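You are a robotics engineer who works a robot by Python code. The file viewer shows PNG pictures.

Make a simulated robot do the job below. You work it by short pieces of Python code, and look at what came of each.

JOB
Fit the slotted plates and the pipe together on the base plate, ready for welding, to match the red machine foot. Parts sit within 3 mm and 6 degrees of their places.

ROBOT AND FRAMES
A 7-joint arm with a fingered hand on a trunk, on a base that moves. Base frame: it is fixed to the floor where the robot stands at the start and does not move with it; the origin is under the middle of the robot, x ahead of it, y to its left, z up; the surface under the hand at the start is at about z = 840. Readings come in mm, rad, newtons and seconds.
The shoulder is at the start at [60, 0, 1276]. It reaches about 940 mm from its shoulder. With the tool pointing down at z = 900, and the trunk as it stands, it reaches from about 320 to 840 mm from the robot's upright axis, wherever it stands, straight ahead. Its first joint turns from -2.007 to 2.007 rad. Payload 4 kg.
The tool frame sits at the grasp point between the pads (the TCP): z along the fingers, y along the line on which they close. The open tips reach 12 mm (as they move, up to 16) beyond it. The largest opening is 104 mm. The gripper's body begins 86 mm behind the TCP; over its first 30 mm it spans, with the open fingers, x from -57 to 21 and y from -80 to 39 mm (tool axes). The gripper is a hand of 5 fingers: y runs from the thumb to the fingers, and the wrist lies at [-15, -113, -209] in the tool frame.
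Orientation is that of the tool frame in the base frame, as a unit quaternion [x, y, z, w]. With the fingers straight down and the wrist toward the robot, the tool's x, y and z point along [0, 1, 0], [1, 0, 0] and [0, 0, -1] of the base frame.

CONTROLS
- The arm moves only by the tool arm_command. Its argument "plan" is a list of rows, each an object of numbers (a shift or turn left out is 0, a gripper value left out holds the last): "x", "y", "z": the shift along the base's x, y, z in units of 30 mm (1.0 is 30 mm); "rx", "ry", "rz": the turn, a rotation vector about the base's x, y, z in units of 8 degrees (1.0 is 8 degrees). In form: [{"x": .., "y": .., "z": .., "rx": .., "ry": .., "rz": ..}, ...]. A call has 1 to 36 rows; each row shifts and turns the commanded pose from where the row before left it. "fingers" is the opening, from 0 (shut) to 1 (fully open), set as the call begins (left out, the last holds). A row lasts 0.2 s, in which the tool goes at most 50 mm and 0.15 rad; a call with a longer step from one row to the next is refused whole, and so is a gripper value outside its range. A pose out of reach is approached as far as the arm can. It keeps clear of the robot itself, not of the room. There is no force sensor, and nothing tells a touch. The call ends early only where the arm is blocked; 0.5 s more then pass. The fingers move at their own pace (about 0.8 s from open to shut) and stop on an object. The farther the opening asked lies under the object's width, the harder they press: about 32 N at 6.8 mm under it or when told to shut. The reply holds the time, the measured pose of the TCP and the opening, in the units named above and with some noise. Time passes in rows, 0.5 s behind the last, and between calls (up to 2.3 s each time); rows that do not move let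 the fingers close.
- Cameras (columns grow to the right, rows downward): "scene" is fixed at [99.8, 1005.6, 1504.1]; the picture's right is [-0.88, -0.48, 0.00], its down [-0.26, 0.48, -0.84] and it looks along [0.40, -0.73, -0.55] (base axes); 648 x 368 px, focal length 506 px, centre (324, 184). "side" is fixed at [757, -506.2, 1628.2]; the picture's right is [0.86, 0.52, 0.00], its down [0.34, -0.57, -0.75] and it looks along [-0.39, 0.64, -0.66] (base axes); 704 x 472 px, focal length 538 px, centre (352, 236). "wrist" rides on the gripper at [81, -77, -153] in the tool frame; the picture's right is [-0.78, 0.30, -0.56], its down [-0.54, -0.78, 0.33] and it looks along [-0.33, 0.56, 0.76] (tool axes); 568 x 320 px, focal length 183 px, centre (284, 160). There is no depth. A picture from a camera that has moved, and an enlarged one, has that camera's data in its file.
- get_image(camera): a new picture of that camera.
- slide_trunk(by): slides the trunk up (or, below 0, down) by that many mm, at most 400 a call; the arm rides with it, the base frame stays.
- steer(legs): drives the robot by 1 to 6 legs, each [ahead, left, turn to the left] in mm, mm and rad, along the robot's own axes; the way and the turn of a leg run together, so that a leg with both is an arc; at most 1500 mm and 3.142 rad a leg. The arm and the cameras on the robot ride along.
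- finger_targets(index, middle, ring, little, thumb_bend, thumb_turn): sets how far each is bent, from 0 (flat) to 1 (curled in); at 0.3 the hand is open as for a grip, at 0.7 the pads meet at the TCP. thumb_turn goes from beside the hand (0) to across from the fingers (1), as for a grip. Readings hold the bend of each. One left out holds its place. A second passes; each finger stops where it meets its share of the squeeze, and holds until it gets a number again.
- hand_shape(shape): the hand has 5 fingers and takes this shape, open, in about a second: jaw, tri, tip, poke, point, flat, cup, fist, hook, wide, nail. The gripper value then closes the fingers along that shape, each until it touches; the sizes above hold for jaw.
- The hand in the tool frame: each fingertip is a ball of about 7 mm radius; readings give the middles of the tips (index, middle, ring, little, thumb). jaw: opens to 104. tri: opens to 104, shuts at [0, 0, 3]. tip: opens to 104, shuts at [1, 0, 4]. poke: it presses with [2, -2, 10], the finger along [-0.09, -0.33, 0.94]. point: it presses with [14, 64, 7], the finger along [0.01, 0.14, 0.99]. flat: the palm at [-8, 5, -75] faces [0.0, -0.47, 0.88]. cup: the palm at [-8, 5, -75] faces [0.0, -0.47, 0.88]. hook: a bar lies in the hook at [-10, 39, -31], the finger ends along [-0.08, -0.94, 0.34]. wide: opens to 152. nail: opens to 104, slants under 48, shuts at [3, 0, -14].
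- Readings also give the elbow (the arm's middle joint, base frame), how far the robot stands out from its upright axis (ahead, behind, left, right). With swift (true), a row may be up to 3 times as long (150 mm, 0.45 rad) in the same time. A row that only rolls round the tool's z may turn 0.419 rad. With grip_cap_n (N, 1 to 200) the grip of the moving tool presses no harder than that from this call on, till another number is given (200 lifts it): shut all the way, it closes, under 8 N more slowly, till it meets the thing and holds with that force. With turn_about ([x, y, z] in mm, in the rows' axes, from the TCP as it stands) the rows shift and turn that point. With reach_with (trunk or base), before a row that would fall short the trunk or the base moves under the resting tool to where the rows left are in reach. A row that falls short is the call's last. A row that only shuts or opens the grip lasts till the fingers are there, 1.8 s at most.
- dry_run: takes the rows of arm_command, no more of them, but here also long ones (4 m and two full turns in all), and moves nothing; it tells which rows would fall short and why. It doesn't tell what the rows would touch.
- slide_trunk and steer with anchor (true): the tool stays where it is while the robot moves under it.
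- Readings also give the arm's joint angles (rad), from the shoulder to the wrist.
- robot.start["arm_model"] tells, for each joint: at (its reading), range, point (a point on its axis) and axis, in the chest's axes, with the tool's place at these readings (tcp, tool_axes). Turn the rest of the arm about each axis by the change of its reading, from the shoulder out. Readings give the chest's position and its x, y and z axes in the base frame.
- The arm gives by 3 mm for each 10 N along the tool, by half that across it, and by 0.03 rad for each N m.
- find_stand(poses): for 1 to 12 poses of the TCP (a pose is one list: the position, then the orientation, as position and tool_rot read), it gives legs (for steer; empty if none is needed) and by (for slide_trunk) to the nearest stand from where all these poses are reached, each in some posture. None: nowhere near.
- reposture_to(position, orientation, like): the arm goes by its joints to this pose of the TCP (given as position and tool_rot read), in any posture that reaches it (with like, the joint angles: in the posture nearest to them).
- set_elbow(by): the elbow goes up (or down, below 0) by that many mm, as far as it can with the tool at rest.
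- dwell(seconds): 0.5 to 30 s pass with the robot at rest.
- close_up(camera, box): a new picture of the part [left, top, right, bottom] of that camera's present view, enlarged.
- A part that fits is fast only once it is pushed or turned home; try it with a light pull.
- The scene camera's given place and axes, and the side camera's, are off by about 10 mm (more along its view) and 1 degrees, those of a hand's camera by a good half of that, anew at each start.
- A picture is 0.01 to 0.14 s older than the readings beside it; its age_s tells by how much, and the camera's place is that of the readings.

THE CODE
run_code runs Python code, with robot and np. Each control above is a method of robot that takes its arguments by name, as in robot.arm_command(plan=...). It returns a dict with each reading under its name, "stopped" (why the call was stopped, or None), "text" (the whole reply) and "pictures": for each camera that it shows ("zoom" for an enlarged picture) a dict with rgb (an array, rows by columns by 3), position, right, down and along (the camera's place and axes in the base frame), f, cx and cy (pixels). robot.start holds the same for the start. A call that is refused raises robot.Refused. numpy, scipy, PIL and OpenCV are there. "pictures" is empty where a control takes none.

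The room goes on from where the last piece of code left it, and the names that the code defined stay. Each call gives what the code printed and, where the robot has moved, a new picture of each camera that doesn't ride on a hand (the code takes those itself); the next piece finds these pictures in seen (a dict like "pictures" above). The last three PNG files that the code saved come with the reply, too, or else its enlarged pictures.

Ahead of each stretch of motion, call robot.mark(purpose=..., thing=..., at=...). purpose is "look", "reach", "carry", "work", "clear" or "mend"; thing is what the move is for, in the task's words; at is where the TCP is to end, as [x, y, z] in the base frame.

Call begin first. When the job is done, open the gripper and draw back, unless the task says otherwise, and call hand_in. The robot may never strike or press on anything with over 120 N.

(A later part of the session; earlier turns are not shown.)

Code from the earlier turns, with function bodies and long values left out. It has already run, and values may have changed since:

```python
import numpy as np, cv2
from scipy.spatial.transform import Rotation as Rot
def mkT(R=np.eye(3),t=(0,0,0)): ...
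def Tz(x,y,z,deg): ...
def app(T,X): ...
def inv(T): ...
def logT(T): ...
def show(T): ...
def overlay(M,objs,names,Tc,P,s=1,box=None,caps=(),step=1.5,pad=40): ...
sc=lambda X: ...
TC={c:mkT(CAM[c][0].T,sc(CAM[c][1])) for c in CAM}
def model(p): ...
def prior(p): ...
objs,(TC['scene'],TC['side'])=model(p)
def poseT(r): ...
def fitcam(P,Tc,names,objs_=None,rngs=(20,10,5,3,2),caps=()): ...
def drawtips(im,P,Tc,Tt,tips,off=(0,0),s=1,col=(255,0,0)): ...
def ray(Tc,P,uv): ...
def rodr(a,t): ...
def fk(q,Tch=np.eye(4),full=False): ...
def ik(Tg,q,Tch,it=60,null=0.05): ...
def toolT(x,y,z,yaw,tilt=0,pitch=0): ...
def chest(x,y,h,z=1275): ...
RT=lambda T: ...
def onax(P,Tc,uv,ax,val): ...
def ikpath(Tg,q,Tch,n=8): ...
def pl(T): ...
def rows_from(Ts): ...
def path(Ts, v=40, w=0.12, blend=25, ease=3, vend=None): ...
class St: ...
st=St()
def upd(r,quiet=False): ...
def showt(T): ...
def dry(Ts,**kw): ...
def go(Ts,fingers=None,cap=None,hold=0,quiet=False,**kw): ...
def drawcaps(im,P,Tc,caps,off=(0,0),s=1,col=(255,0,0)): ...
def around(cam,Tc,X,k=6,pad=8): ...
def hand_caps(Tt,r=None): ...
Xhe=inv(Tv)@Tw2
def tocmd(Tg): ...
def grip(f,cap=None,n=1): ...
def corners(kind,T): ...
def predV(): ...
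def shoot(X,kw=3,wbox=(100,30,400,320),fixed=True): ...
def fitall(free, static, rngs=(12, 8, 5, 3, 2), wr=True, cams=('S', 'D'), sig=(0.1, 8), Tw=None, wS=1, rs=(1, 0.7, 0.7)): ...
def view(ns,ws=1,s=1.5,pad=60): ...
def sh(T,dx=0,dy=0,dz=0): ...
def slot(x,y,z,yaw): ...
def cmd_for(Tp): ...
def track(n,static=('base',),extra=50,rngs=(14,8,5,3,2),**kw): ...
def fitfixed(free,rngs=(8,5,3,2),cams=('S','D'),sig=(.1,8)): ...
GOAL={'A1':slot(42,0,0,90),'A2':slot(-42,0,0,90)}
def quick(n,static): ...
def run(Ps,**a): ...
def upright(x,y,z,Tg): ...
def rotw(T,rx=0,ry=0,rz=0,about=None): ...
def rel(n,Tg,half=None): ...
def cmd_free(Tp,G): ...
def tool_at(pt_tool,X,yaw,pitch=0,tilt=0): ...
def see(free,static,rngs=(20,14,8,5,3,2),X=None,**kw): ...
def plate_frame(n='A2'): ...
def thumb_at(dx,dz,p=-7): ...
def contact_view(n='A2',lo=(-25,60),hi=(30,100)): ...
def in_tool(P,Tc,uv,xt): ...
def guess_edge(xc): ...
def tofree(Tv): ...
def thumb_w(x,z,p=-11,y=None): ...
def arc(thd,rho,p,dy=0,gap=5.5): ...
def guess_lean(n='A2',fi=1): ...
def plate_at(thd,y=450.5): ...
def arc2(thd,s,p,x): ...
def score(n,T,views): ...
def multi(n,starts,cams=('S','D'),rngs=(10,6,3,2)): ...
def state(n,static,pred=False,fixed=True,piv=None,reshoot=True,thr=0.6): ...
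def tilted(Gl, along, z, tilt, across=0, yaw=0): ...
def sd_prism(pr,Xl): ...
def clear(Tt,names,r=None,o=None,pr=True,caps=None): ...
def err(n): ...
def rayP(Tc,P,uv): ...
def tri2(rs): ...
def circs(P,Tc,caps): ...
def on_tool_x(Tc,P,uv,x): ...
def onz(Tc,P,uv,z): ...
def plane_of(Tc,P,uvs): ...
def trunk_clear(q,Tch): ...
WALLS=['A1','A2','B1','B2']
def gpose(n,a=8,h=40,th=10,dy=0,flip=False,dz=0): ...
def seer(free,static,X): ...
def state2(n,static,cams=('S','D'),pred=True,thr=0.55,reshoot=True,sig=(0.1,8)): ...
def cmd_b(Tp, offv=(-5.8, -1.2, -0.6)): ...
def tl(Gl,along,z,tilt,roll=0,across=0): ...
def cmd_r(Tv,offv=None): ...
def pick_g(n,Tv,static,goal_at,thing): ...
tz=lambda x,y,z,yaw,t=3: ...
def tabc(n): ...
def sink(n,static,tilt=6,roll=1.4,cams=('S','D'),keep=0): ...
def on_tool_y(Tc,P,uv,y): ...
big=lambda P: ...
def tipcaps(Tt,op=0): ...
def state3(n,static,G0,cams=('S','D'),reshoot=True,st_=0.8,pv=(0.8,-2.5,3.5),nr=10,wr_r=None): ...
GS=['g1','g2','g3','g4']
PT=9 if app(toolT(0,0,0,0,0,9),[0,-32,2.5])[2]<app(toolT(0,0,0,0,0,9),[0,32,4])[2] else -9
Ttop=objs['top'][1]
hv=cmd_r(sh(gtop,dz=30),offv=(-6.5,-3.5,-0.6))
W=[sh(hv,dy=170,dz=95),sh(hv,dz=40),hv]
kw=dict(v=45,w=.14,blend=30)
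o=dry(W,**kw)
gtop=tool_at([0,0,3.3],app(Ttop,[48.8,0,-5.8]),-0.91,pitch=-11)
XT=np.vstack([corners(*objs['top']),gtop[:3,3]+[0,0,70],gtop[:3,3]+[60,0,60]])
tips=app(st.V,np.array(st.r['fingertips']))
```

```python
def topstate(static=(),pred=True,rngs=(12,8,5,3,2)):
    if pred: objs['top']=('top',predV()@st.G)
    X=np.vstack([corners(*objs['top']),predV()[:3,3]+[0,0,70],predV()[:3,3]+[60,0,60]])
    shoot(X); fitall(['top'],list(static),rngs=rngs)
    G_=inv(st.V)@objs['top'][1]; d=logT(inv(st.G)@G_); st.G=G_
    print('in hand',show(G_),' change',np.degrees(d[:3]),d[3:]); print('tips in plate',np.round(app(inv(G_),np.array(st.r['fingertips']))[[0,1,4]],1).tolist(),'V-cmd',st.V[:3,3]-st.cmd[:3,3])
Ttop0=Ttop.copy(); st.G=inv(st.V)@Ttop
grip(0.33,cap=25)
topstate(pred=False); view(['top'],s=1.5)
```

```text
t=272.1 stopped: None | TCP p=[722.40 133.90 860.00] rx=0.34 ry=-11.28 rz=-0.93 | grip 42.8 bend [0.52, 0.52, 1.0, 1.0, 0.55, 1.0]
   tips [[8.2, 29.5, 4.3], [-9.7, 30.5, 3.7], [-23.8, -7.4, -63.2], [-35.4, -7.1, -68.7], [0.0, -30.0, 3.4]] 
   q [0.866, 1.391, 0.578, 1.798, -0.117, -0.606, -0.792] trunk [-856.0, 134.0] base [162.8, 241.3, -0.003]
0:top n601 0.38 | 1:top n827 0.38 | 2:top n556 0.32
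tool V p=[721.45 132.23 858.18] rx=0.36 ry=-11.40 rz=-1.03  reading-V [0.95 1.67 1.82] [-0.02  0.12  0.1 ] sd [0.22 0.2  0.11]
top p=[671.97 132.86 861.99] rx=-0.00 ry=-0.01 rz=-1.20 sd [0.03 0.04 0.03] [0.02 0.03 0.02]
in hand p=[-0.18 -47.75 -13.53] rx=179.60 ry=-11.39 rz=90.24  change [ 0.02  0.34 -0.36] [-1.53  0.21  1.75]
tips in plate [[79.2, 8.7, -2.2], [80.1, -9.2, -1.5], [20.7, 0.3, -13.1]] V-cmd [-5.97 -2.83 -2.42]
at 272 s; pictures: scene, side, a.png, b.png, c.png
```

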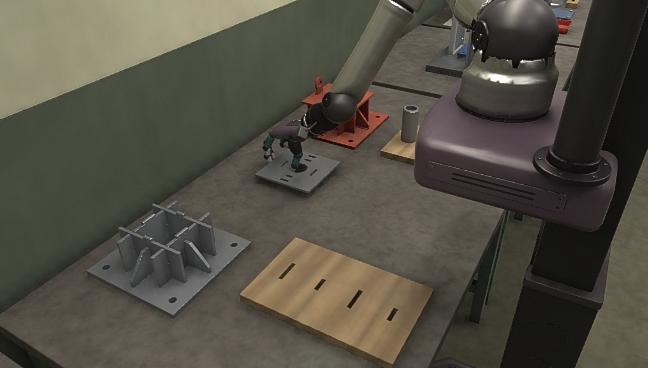

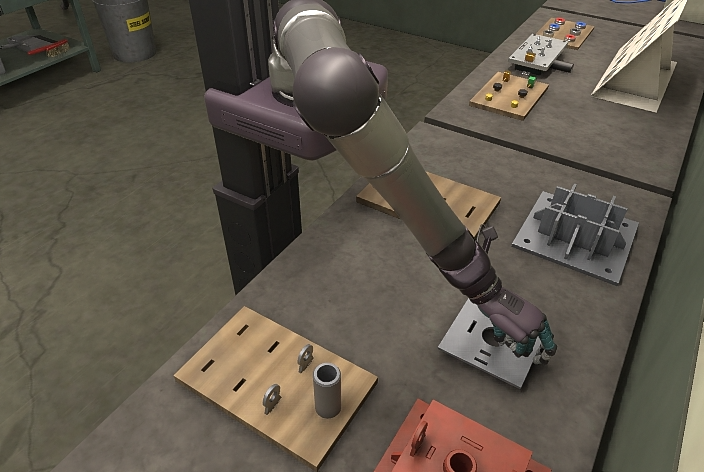

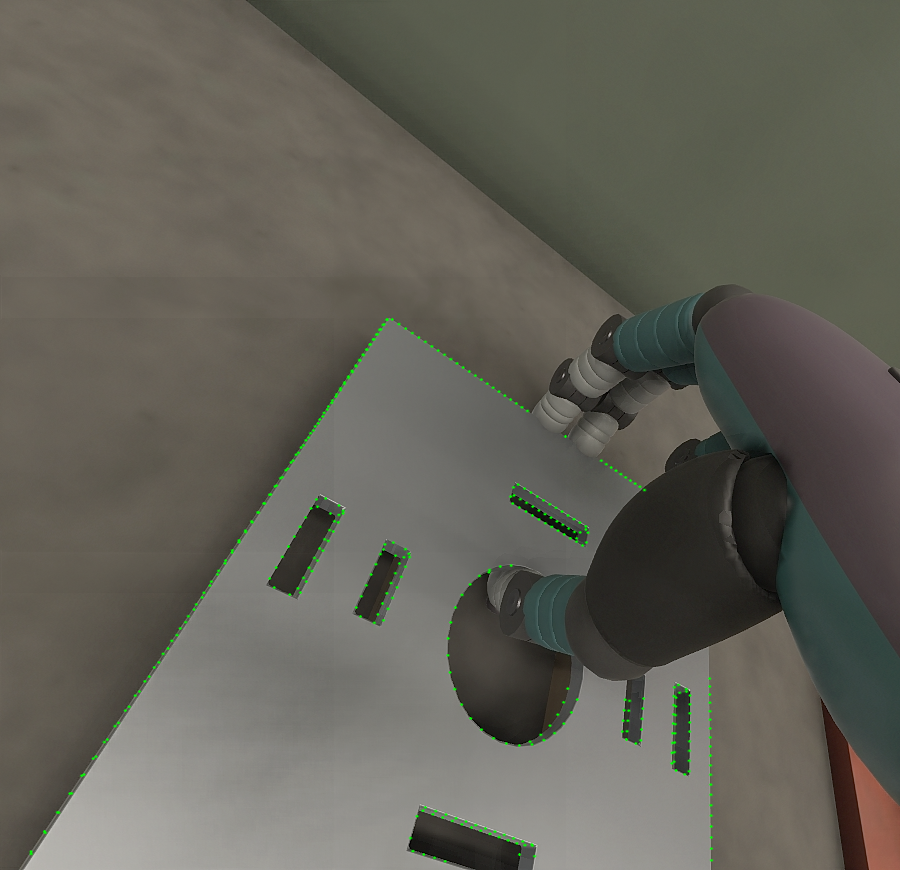

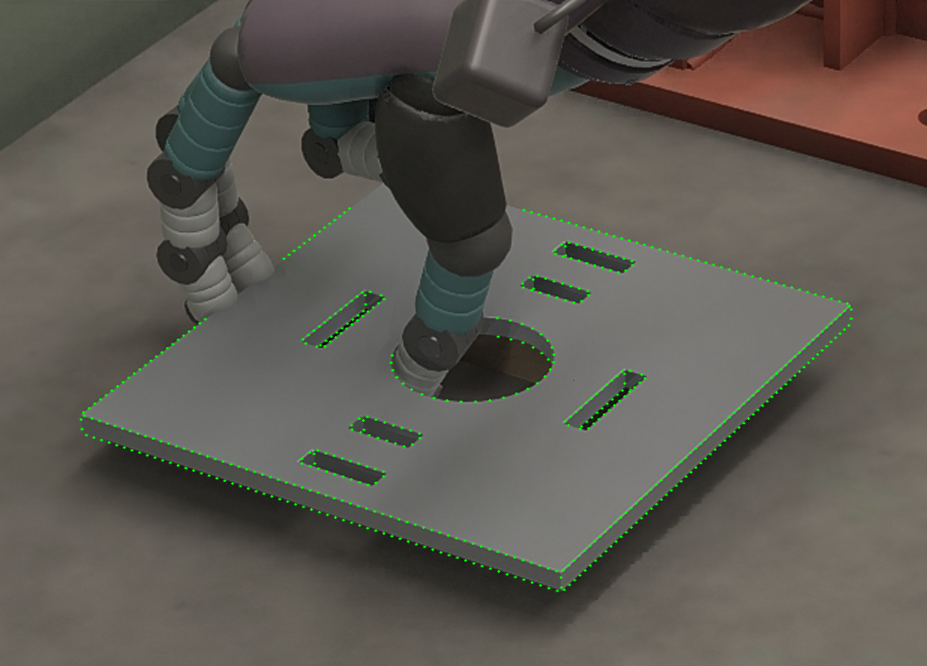

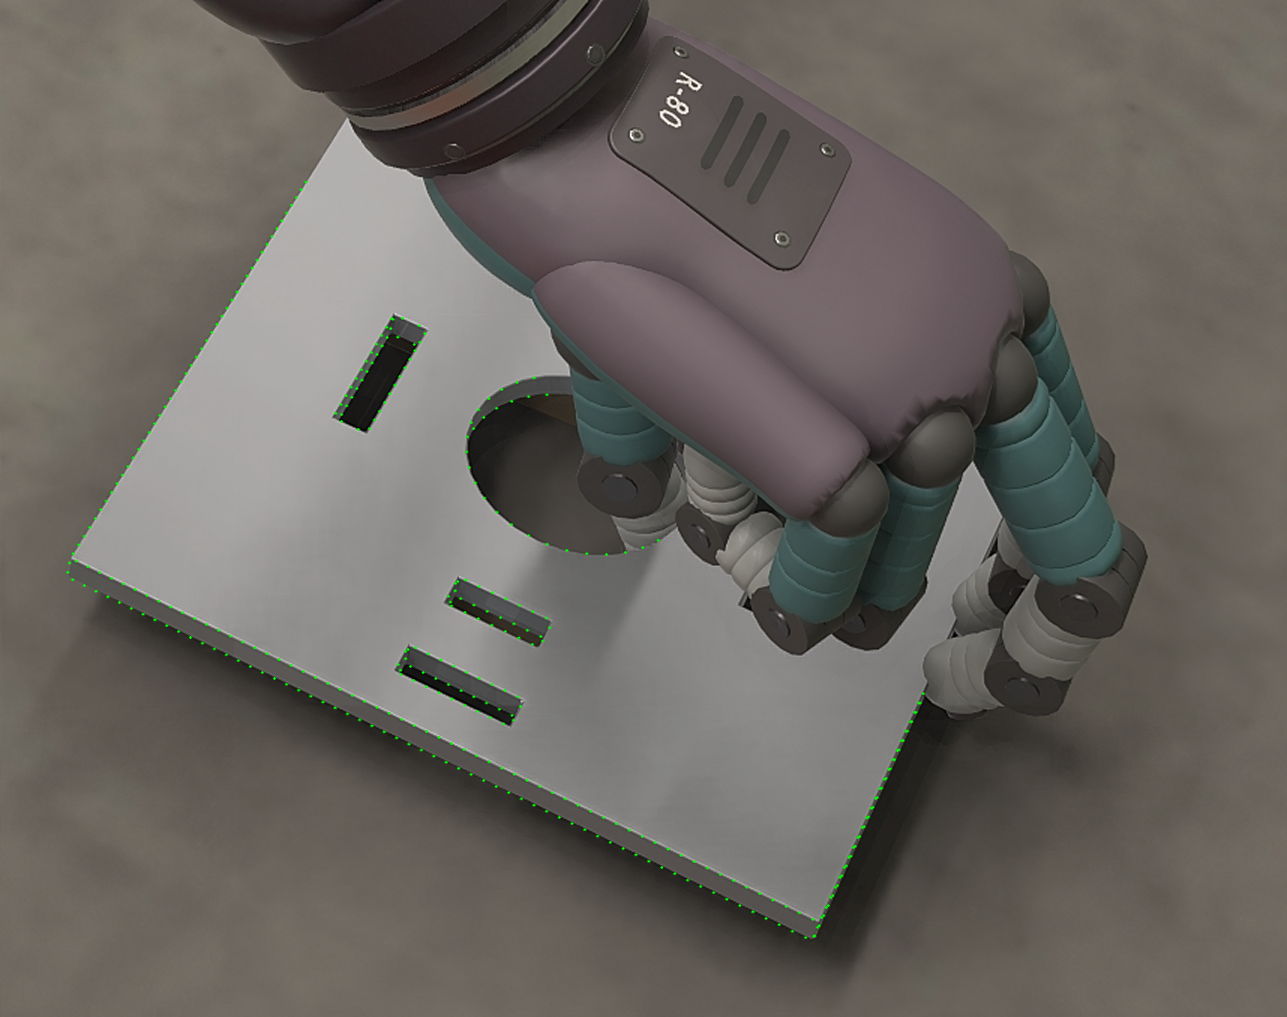

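```python
robot.mark(purpose='carry',thing='top plate',at=[782,513,924])
go([sh(st.cmd,dz=11)],v=3,ease=2)
objs['top']=('top',sh(objs['top'][1],dz=5))
topstate(pred=False,rngs=(24,16,10,5,3,2)); view(['top'],s=1.5)
```

```text
t=273.9 stopped: None | TCP p=[723.40 133.10 871.70] rx=0.11 ry=-11.53 rz=-1.07 | grip 41.3 bend [0.53, 0.53, 1.0, 1.0, 0.55, 1.0]
   tips [[8.1, 28.5, 3.7], [-9.8, 28.0, 2.9], [-25.6, -4.2, -65.7], [-36.6, -5.8, -69.6], [-0.2, -32.1, 3.4]] 
   q [0.866, 1.356, 0.581, 1.824, -0.101, -0.606, -0.789] trunk [-856.0, 134.0] base [162.8, 241.3, -0.003]
   6 rows; measured-commanded [-4.02 -1.95  0.1 ] [-0.02 -0.39 -0.13]
0:top n601 0.38 | 1:top n831 0.38 | 2:top n565 0.39
tool V p=[721.43 131.95 870.46] rx=0.27 ry=-11.72 rz=-1.12  reading-V [1.97 1.15 1.24] [-0.15  0.2   0.02] sd [0.23 0.22 0.11]
top p=[670.90 132.68 871.21] rx=0.45 ry=-2.77 rz=-1.13 sd [0.03 0.04 0.03] [0.02 0.03 0.02]
in hand p=[-0.21 -49.33 -11.00] rx=-179.83 ry=-8.95 rz=90.05  change [ 0.54 -2.44  0.18] [-1.05 -0.02 -2.79]
tips in plate [[79.2, 8.4, -2.4], [78.6, -9.5, -1.7], [19.3, -0.0, -11.5]] V-cmd [-5.99 -3.1  -1.13]
at 274 s; pictures: scene, side, a.png, b.png, c.png
```

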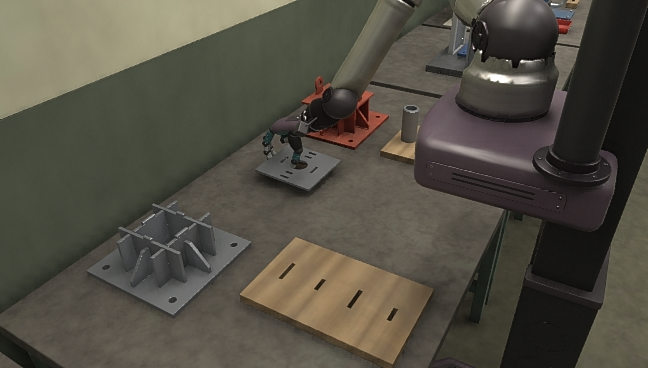

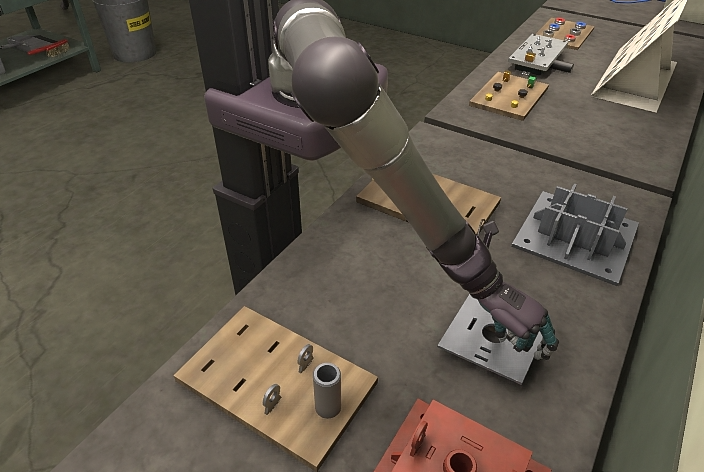

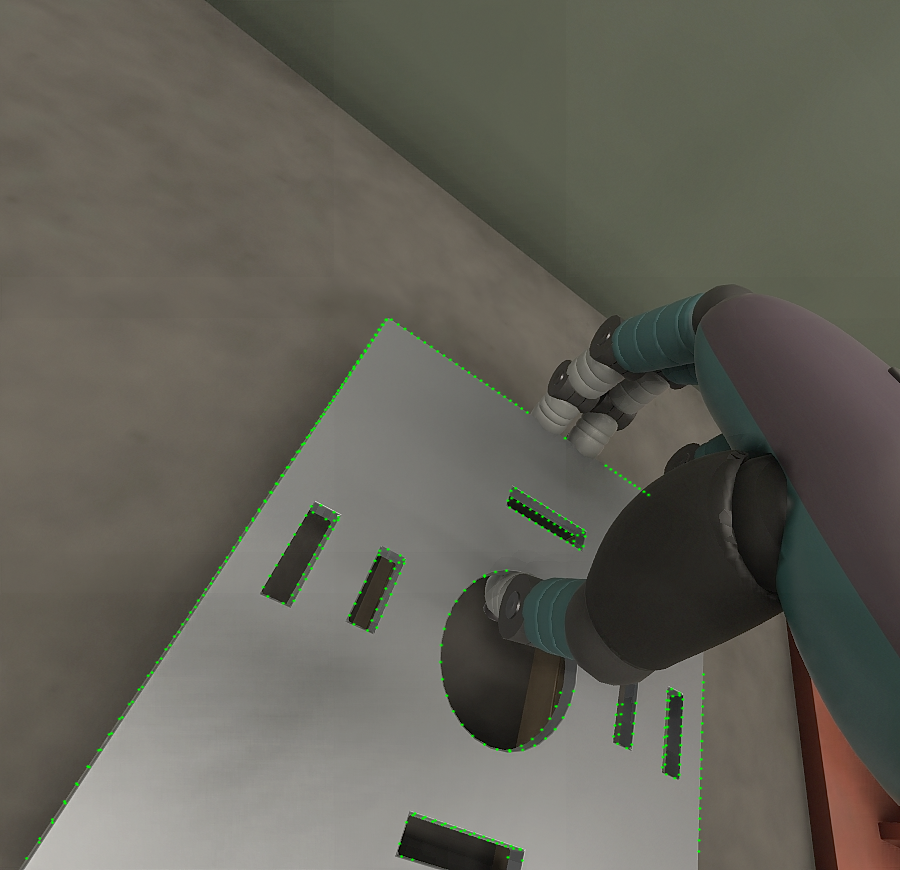

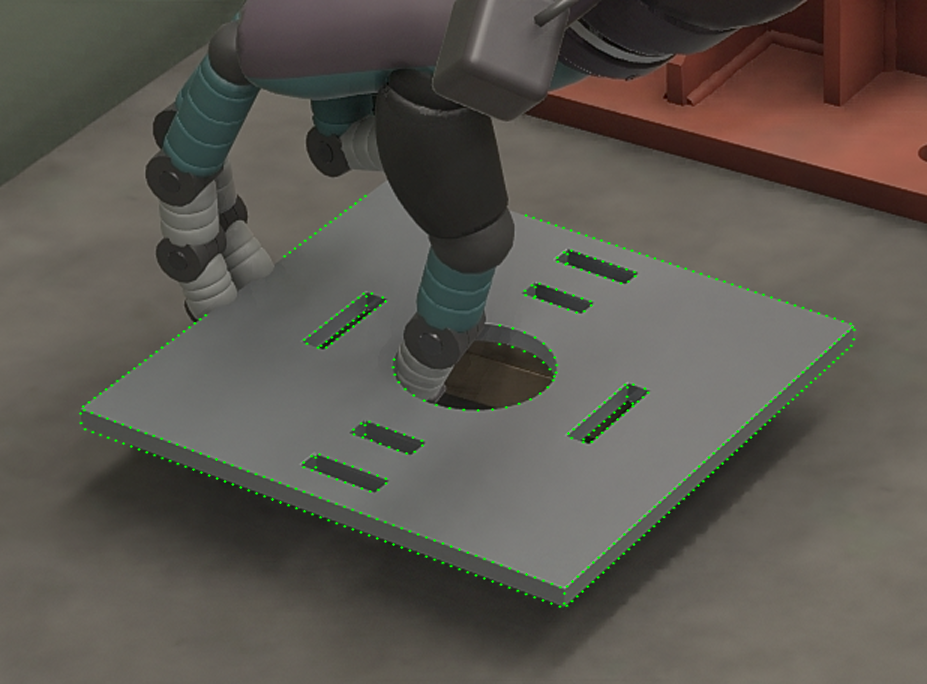

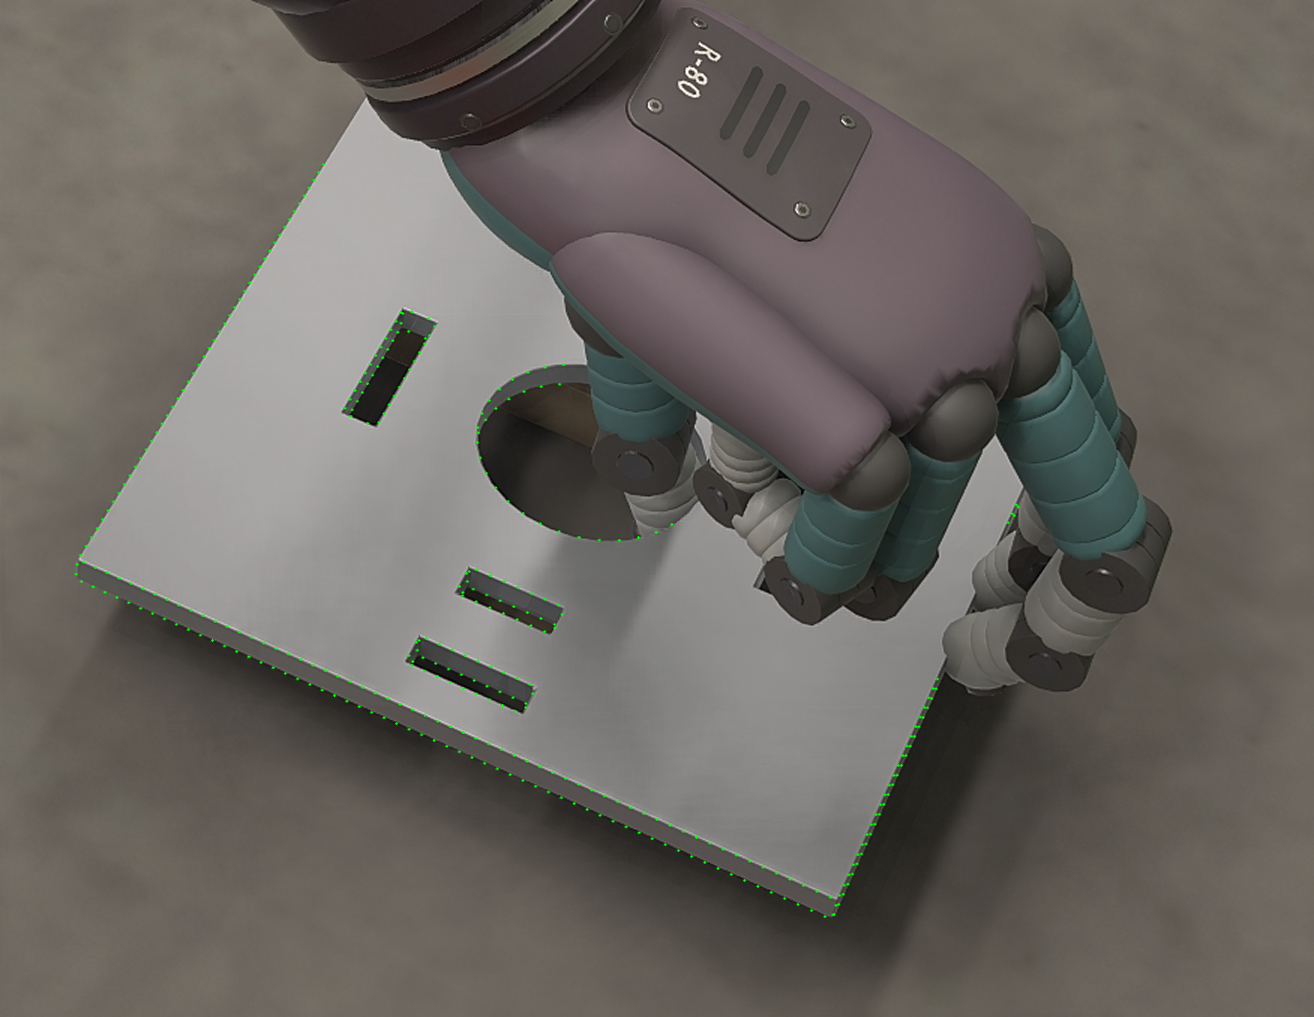

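```python
upd(robot.dwell(seconds=2.0))
topstate(pred=False,rngs=(12,8,5,3,2))
```

```text
t=275.9 stopped: None | TCP p=[723.20 133.30 871.80] rx=0.11 ry=-11.03 rz=-1.15 | grip 41.3 bend [0.53, 0.53, 1.0, 1.0, 0.55, 1.0]
   tips [[8.1, 28.5, 3.7], [-9.8, 28.0, 2.9], [-25.6, -4.2, -65.7], [-36.6, -5.8, -69.6], [-0.2, -32.1, 3.4]] 
   q [0.86, 1.349, 0.578, 1.824, -0.089, -0.599, -0.791] trunk [-856.0, 134.0] base [162.8, 241.3, -0.003]
0:top n608 0.37 | 1:top n829 0.35 | 2:top n568 0.38
tool V p=[720.76 132.09 870.51] rx=0.23 ry=-11.15 rz=-1.10  reading-V [2.44 1.21 1.29] [-0.11  0.12 -0.07] sd [0.23 0.21 0.11]
top p=[670.24 132.84 871.68] rx=0.60 ry=-2.27 rz=-1.14 sd [0.03 0.04 0.03] [0.02 0.03 0.02]
in hand p=[-0.18 -49.34 -10.92] rx=-179.64 ry=-8.87 rz=90.07  change [ 0.19 -0.08 -0.02] [ 0.    0.03 -0.08]
tips in plate [[79.2, 8.4, -2.5], [78.6, -9.5, -1.7], [19.2, -0.1, -11.5]] V-cmd [-6.66 -2.96 -1.09]
at 276 s; pictures: scene, side, 1451_zoom.png, 1452_zoom.png, 1453_zoom.png
```

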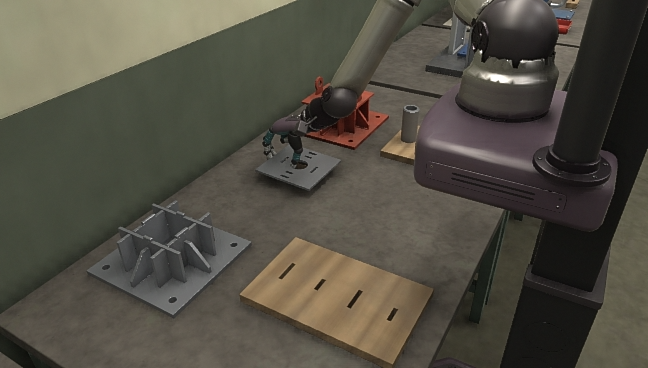

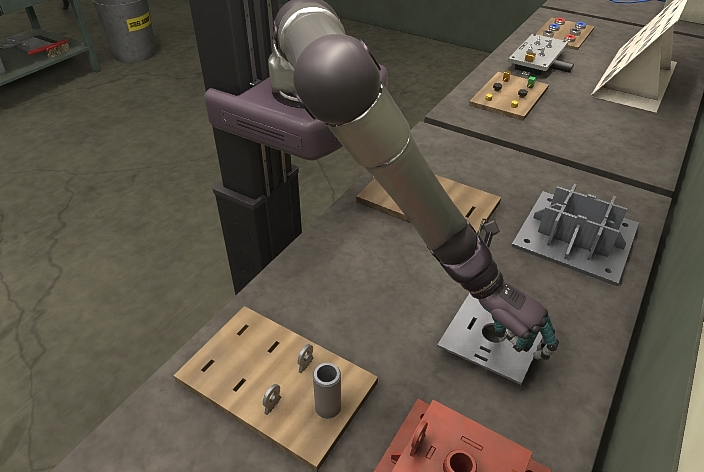

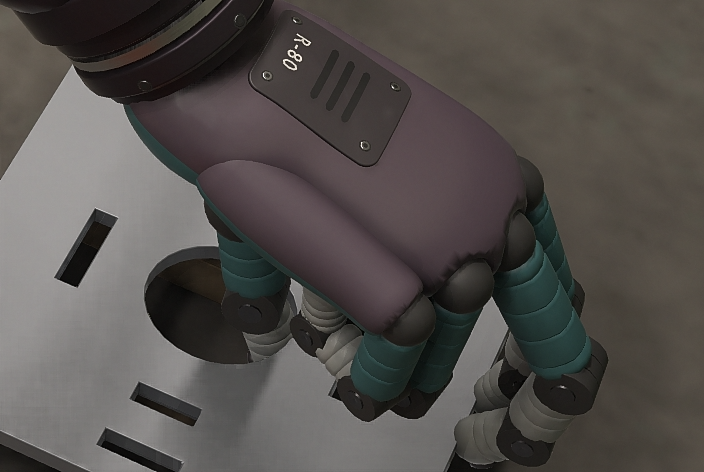

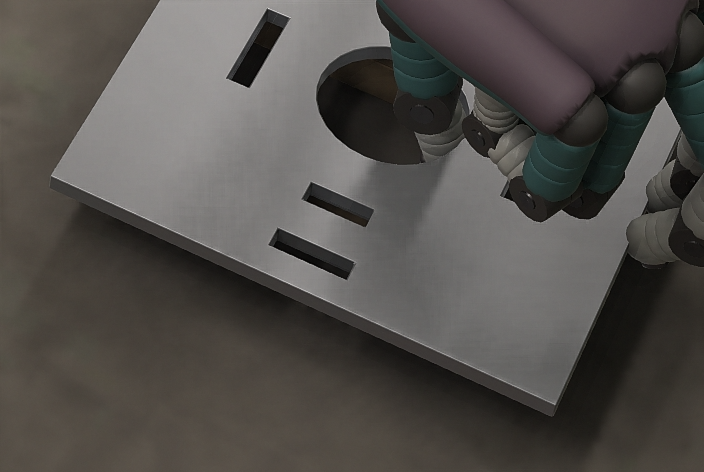

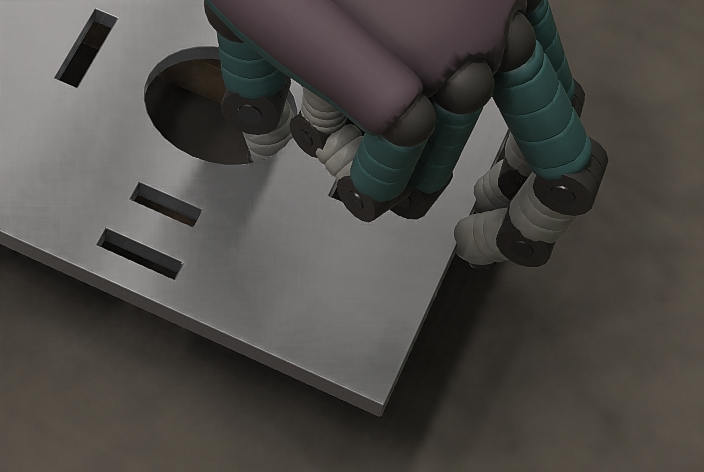

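```python
GOAL['top']=slot(0,0,76,0); Gl=GOAL['top']
offb=(-6.5,-2.0,-1.0)
W=[cmd_for(Tz(671,134,893,-1)),cmd_b(Tz(690,245,936,-0.8),offb),cmd_b(Tz(712,350,957,-0.6),offb),cmd_b(Gl@Tz(0,0,31,0),offb),cmd_b(Gl@Tz(0,0,14,0),offb)]
kw=dict(v=17,w=.03,ease=5,blend=20)
o=dry(W,**kw)
if 'every row is in reach' in o['text']:
    go(W,**kw)
    STB=['base']+WALLS+GS
    topstate(STB); rel('top',Gl); view(['top']+STB,s=1.5)
```

```text
30 rows: every row is in reach
fingertips at the last pose, as now bent (base frame): [[810.0, 518.0, 938.0], [809.0, 501.0, 939.0], [766.0, 486.0, 1002.0], [763.0, 474.0, 1006.0], [749.0, 511.0, 929.0]]
t=283.0 stopped: None | TCP p=[781.50 511.30 936.20] rx=-0.62 ry=-8.60 rz=-0.44 | grip 40.2 bend [0.53, 0.53, 1.0, 1.0, 0.55, 1.0]
   tips [[8.7, 28.6, 3.2], [-9.1, 29.1, 3.5], [-25.6, -4.2, -65.7], [-36.6, -5.8, -69.6], [-0.2, -32.1, 3.4]] 
   q [-0.105, 1.251, 0.649, 1.513, 0.969, -0.829, -1.058] trunk [-856.0, 134.0] base [162.8, 241.3, -0.003]
   30 rows; measured-commanded [-3.58 -1.24 -1.51] [-0.13  0.25 -0.13]
0:base n162 0.18 | 0:A1 n92 0.39 | 0:A2 n82 0.36 | 0:B1 n13 0.39 | 0:B2 n14 1.08 | 0:g1 n48 0.48 | 0:g2 n7 0.25 | 0:top n591 0.45 | 1:top n845 0.43 | 2:top n620 0.53
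tool V p=[778.59 511.08 936.35] rx=-0.53 ry=-8.69 rz=-0.64  reading-V [ 2.91  0.22 -0.15] [-0.09  0.09  0.19] sd [0.1  0.11 0.06]
top p=[727.87 511.87 938.51] rx=1.03 ry=-0.79 rz=-1.01 sd [0.02 0.03 0.03] [0.02 0.02 0.02]
in hand p=[0.14 -49.81 -9.80] rx=-178.49 ry=-7.90 rz=90.30  change [ 1.18 -0.97 -0.21] [-0.29  0.31 -1.19]
tips in plate [[79.4, 8.9, -2.3], [80.0, -8.9, -2.1], [19.4, -0.5, -10.6]] V-cmd [-6.49 -1.46 -1.36]
top vs place: dpos [-0.28  1.   12.62] drot [ 1.03 -0.79 -0.38] | tab corners (along, across, height) [-0.15  1.17  3.22] [-0.15  1.17  3.22]
at 283 s; pictures: scene, side, a.png, b.png, c.png
```

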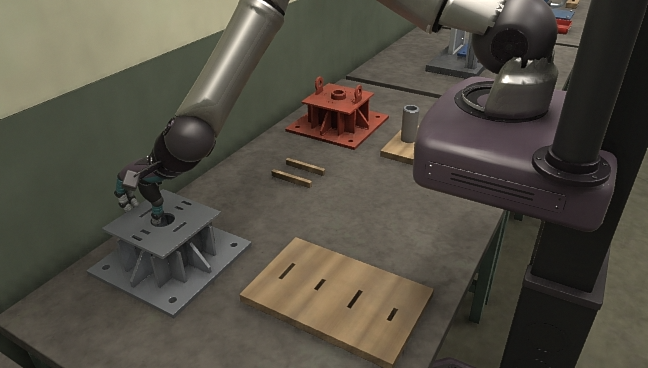

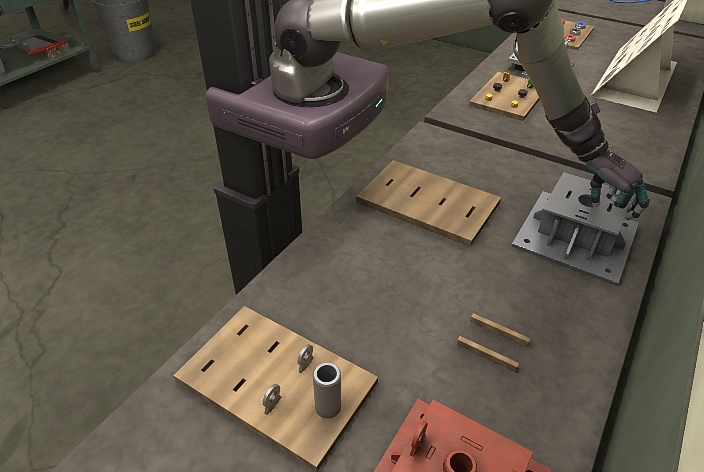

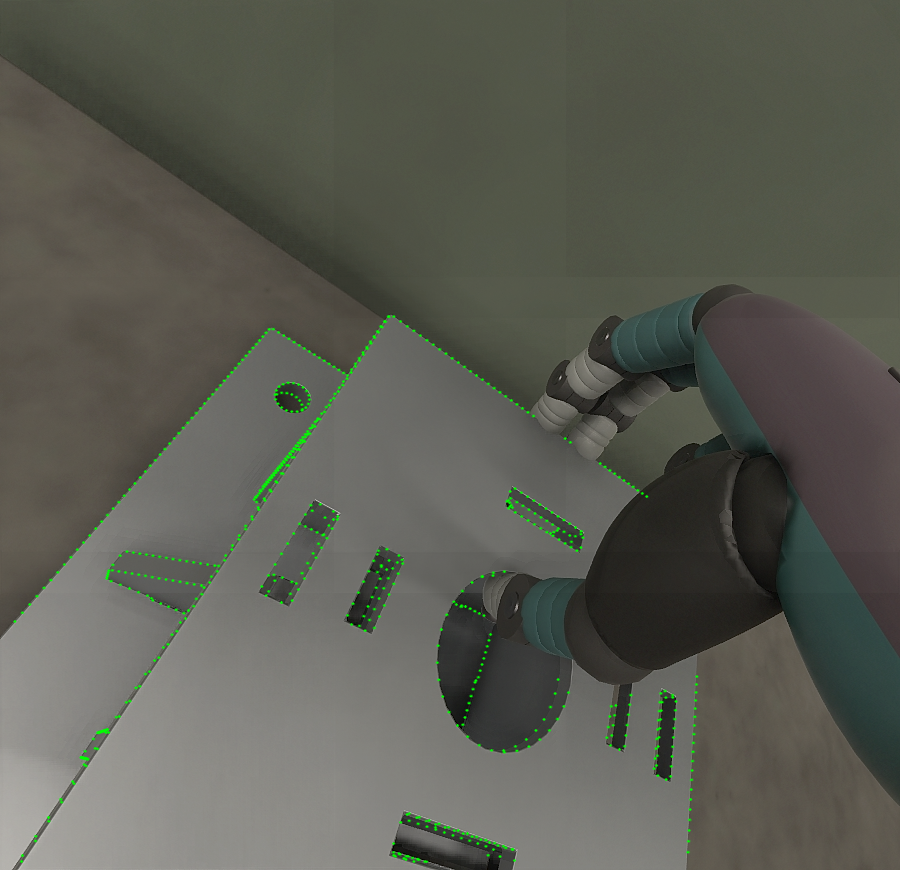

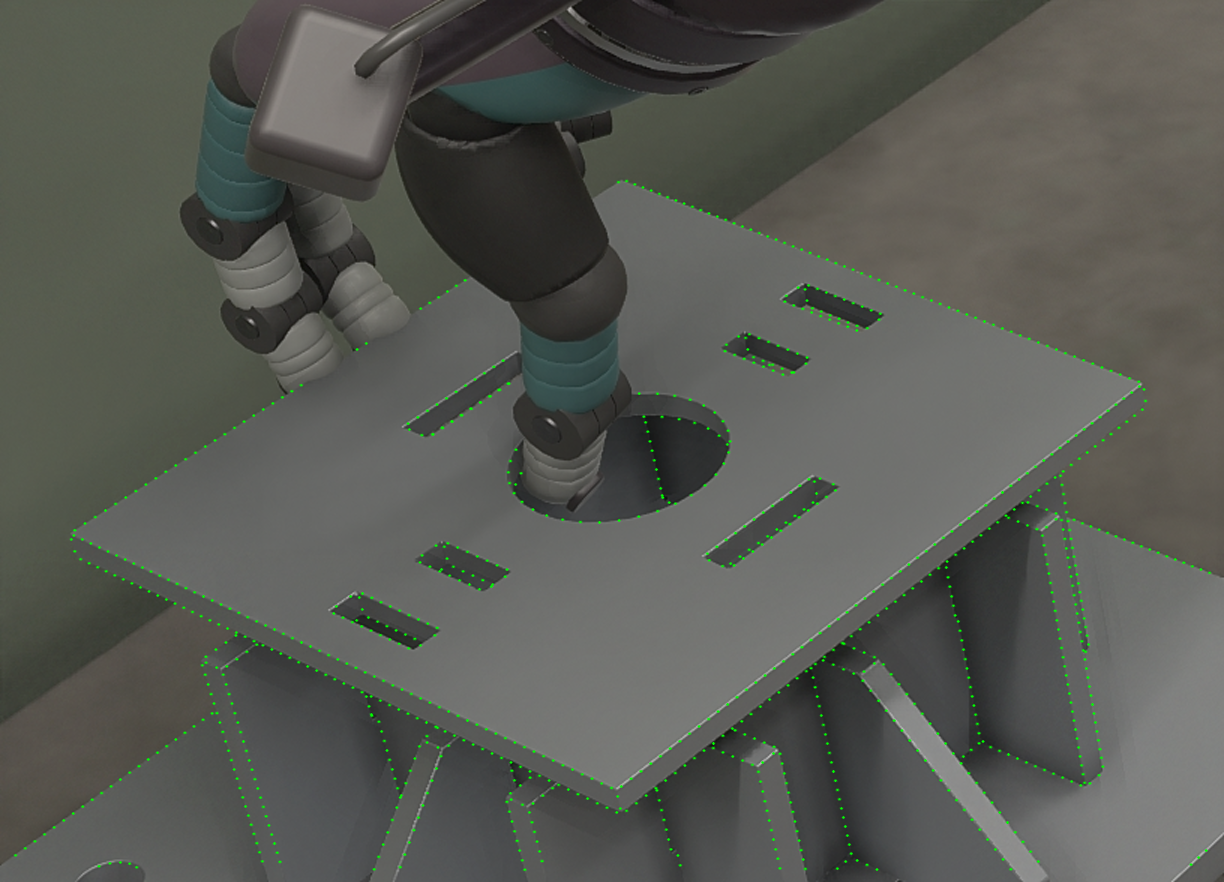

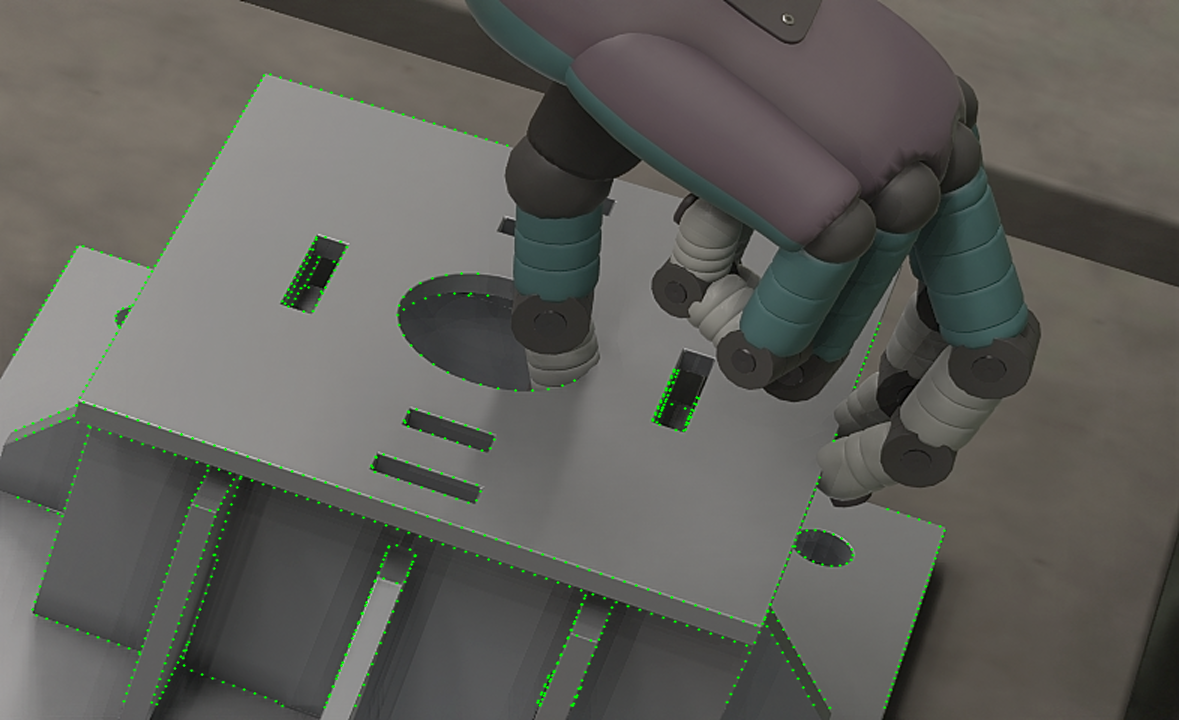

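```python
Gt=Gl@Tz(0.03,-0.14,0,0.3)
def toperr():
    T=inv(Gt)@objs['top'][1]; print('bottom centre vs tabs',app(T,[0,0,-6])+[0,0,6],'rot',np.degrees(logT(T)[:3])); return app(T,[0,0,-6])+[0,0,6],np.degrees(logT(T)[:3])
go([cmd_for(Gt@Tz(0,0,8.2,0))],v=3,w=.02,ease=1)
topstate(STB,rngs=(6,4,3,2)); p_,r_=toperr(); view(['top']+STB,s=1)
```

```text
t=284.0 stopped: None | TCP p=[779.40 511.10 930.60] rx=-1.48 ry=-7.79 rz=0.26 | grip 40.0 bend [0.53, 0.53, 1.0, 1.0, 0.55, 1.0]
   tips [[8.7, 28.6, 3.2], [-9.1, 29.1, 3.5], [-25.6, -4.2, -65.7], [-36.6, -5.8, -69.6], [-0.2, -32.1, 3.4]] 
   q [-0.11, 1.258, 0.642, 1.503, 0.983, -0.819, -1.087] trunk [-856.0, 134.0] base [162.8, 241.3, -0.003]
   3 rows; measured-commanded [-5.95 -0.85 -2.  ] [ 0.03  0.27 -0.24]
0:base n139 0.63 | 0:A1 n84 0.54 | 0:A2 n72 0.40 | 0:B1 n24 0.35 | 0:B2 n15 0.33 | 0:g1 n47 1.19 | 0:top n594 0.49 | 1:top n73 0.59 | 2:top n411 0.60
tool V p=[777.30 510.31 930.98] rx=-1.52 ry=-8.11 rz=-0.79  reading-V [ 2.1   0.79 -0.38] [0.04 0.33 1.06] sd [0.14 0.11 0.07]
top p=[726.69 510.16 933.59] rx=-0.09 ry=-0.31 rz=-0.29 sd [0.04 0.05 0.04] [0.03 0.04 0.04]
in hand p=[-1.11 -49.72 -9.71] rx=-178.49 ry=-7.79 rz=89.29  change [-0.13 -0.09  1.  ] [ 0.1  -1.25 -0.04]
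tips in plate [[79.5, 8.8, -2.4], [79.8, -9.0, -2.2], [19.2, 0.4, -10.6]] V-cmd [-8.05 -1.64 -1.62]
bottom centre vs tabs [-1.44 -0.58  7.7 ] rot [-0.09 -0.31  0.03]
at 284 s; pictures: scene, side, a.png, b.png, c.png
```

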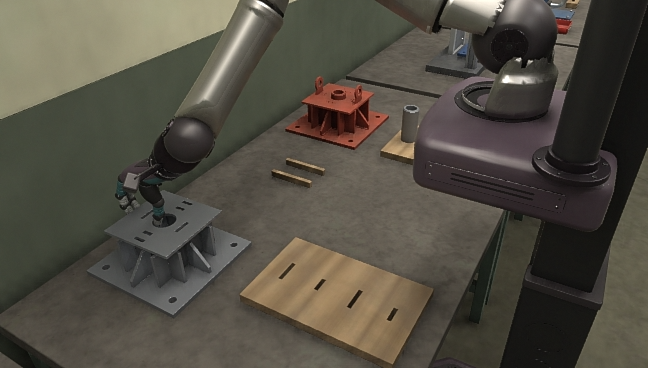

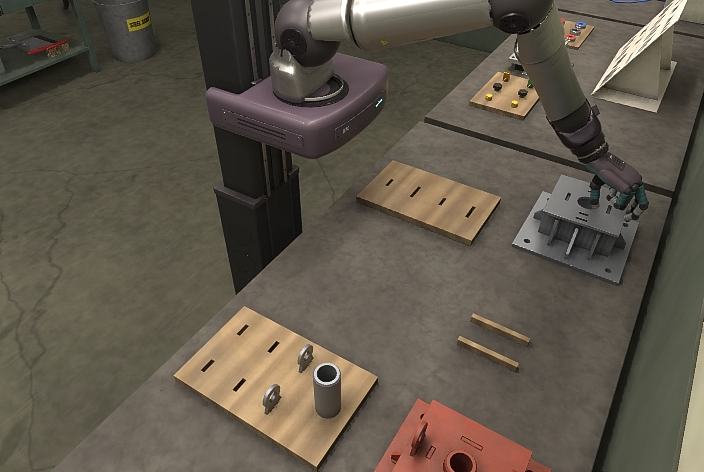

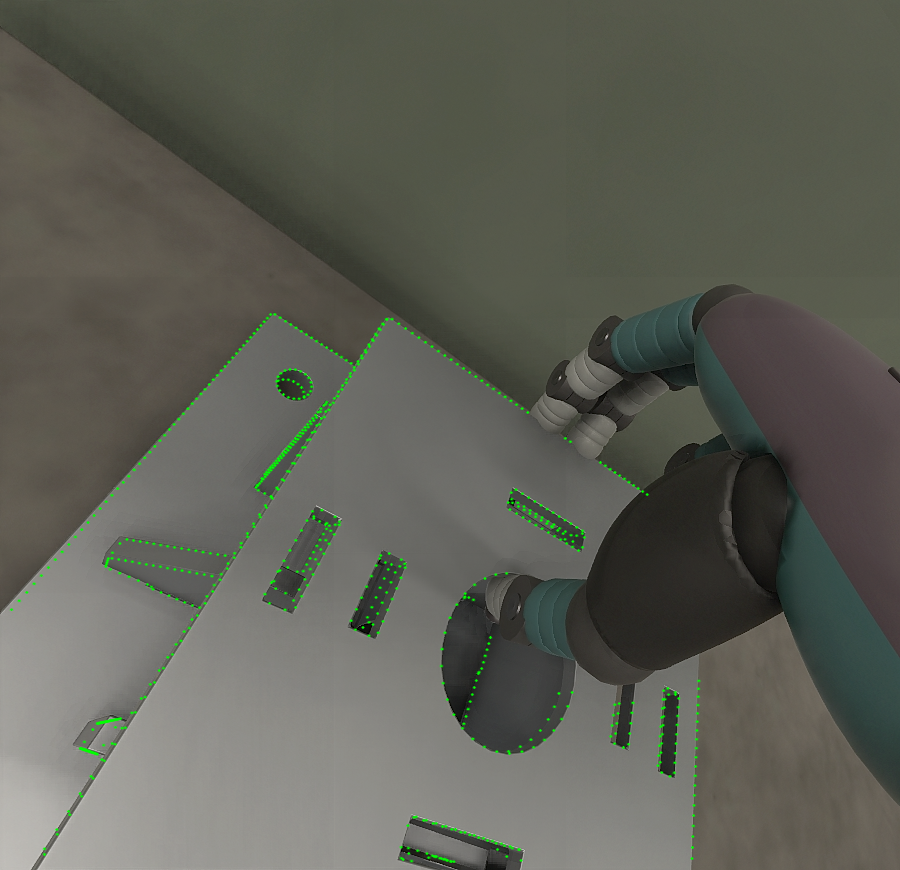

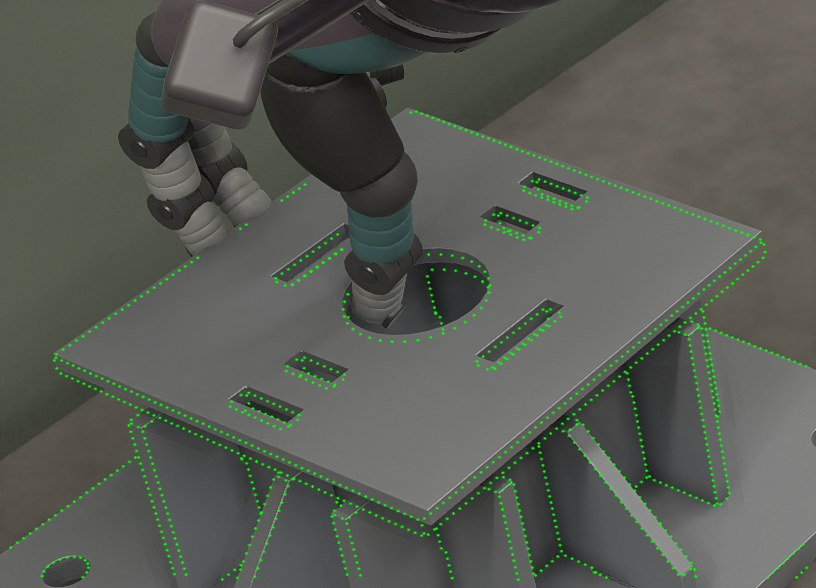

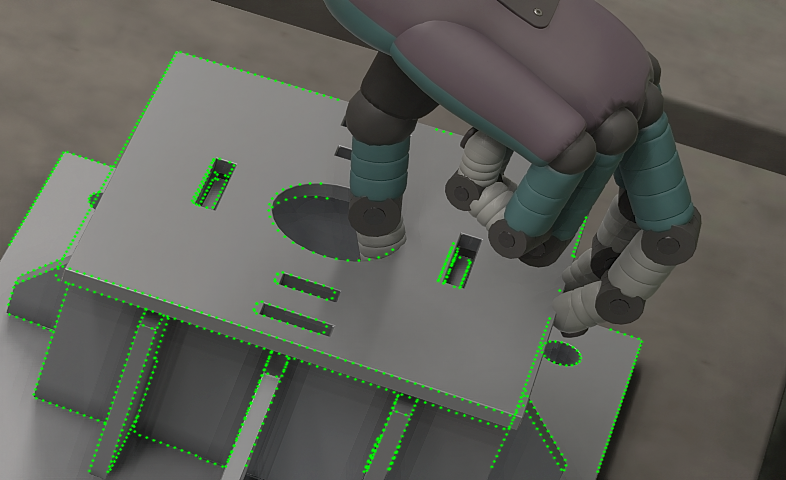

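```python
def topfit(Texp,static,reshoot=True,Gexp=None):
    objs['top']=('top',Texp)
    if reshoot: shoot(np.vstack([corners(*objs['top']),Texp[:3,3]+[60,0,60]]))
    Vexp=Texp@inv(st.G if Gexp is None else Gexp)
    fitall(['top'],list(static),rngs=(14,10,6,4,3,2),Tw=Vexp@Xhe)
    G_=inv(st.V)@objs['top'][1]; st.G=G_
    print('in hand',show(G_),'tips in plate',np.round(app(inv(G_),np.array(st.r['fingertips']))[[0,1,4]],1).tolist(),'V-cmd',st.V[:3,3]-st.cmd[:3,3])
    return toperr()
p_,r_=topfit(Gt@Tz(0,0,8.2,0),STB,reshoot=False,Gexp=mkT(Rot.from_euler('z',1,degrees=True).as_matrix(),[0,0,0])@st.G); view(['top']+STB,s=1)
```

```text
0:base n167 0.23 | 0:A1 n119 0.57 | 0:A2 n112 0.17 | 0:B1 n15 1.18 | 0:B2 n25 0.43 | 0:g1 n62 0.53 | 0:top n595 0.50 | 1:top n851 0.49 | 2:top n629 0.55
tool V p=[778.47 509.73 931.90] rx=-1.44 ry=-8.00 rz=0.15  reading-V [ 0.93  1.37 -1.3 ] [-0.04  0.21  0.11] sd [0.1  0.1  0.06]
top p=[727.82 508.78 934.80] rx=0.10 ry=-0.05 rz=0.69 sd [0.02 0.03 0.03] [0.02 0.02 0.02]
in hand p=[-1.06 -49.75 -9.90] rx=-178.37 ry=-7.93 rz=89.26 tips in plate [[79.5, 8.7, -2.4], [79.8, -9.1, -2.1], [19.3, 0.3, -10.7]] V-cmd [-6.88 -2.23 -0.69]
bottom centre vs tabs [-0.33 -1.94  8.91] rot [ 0.1  -0.05  1.01]
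at 284 s; pictures: a.png, b.png, c.png
```

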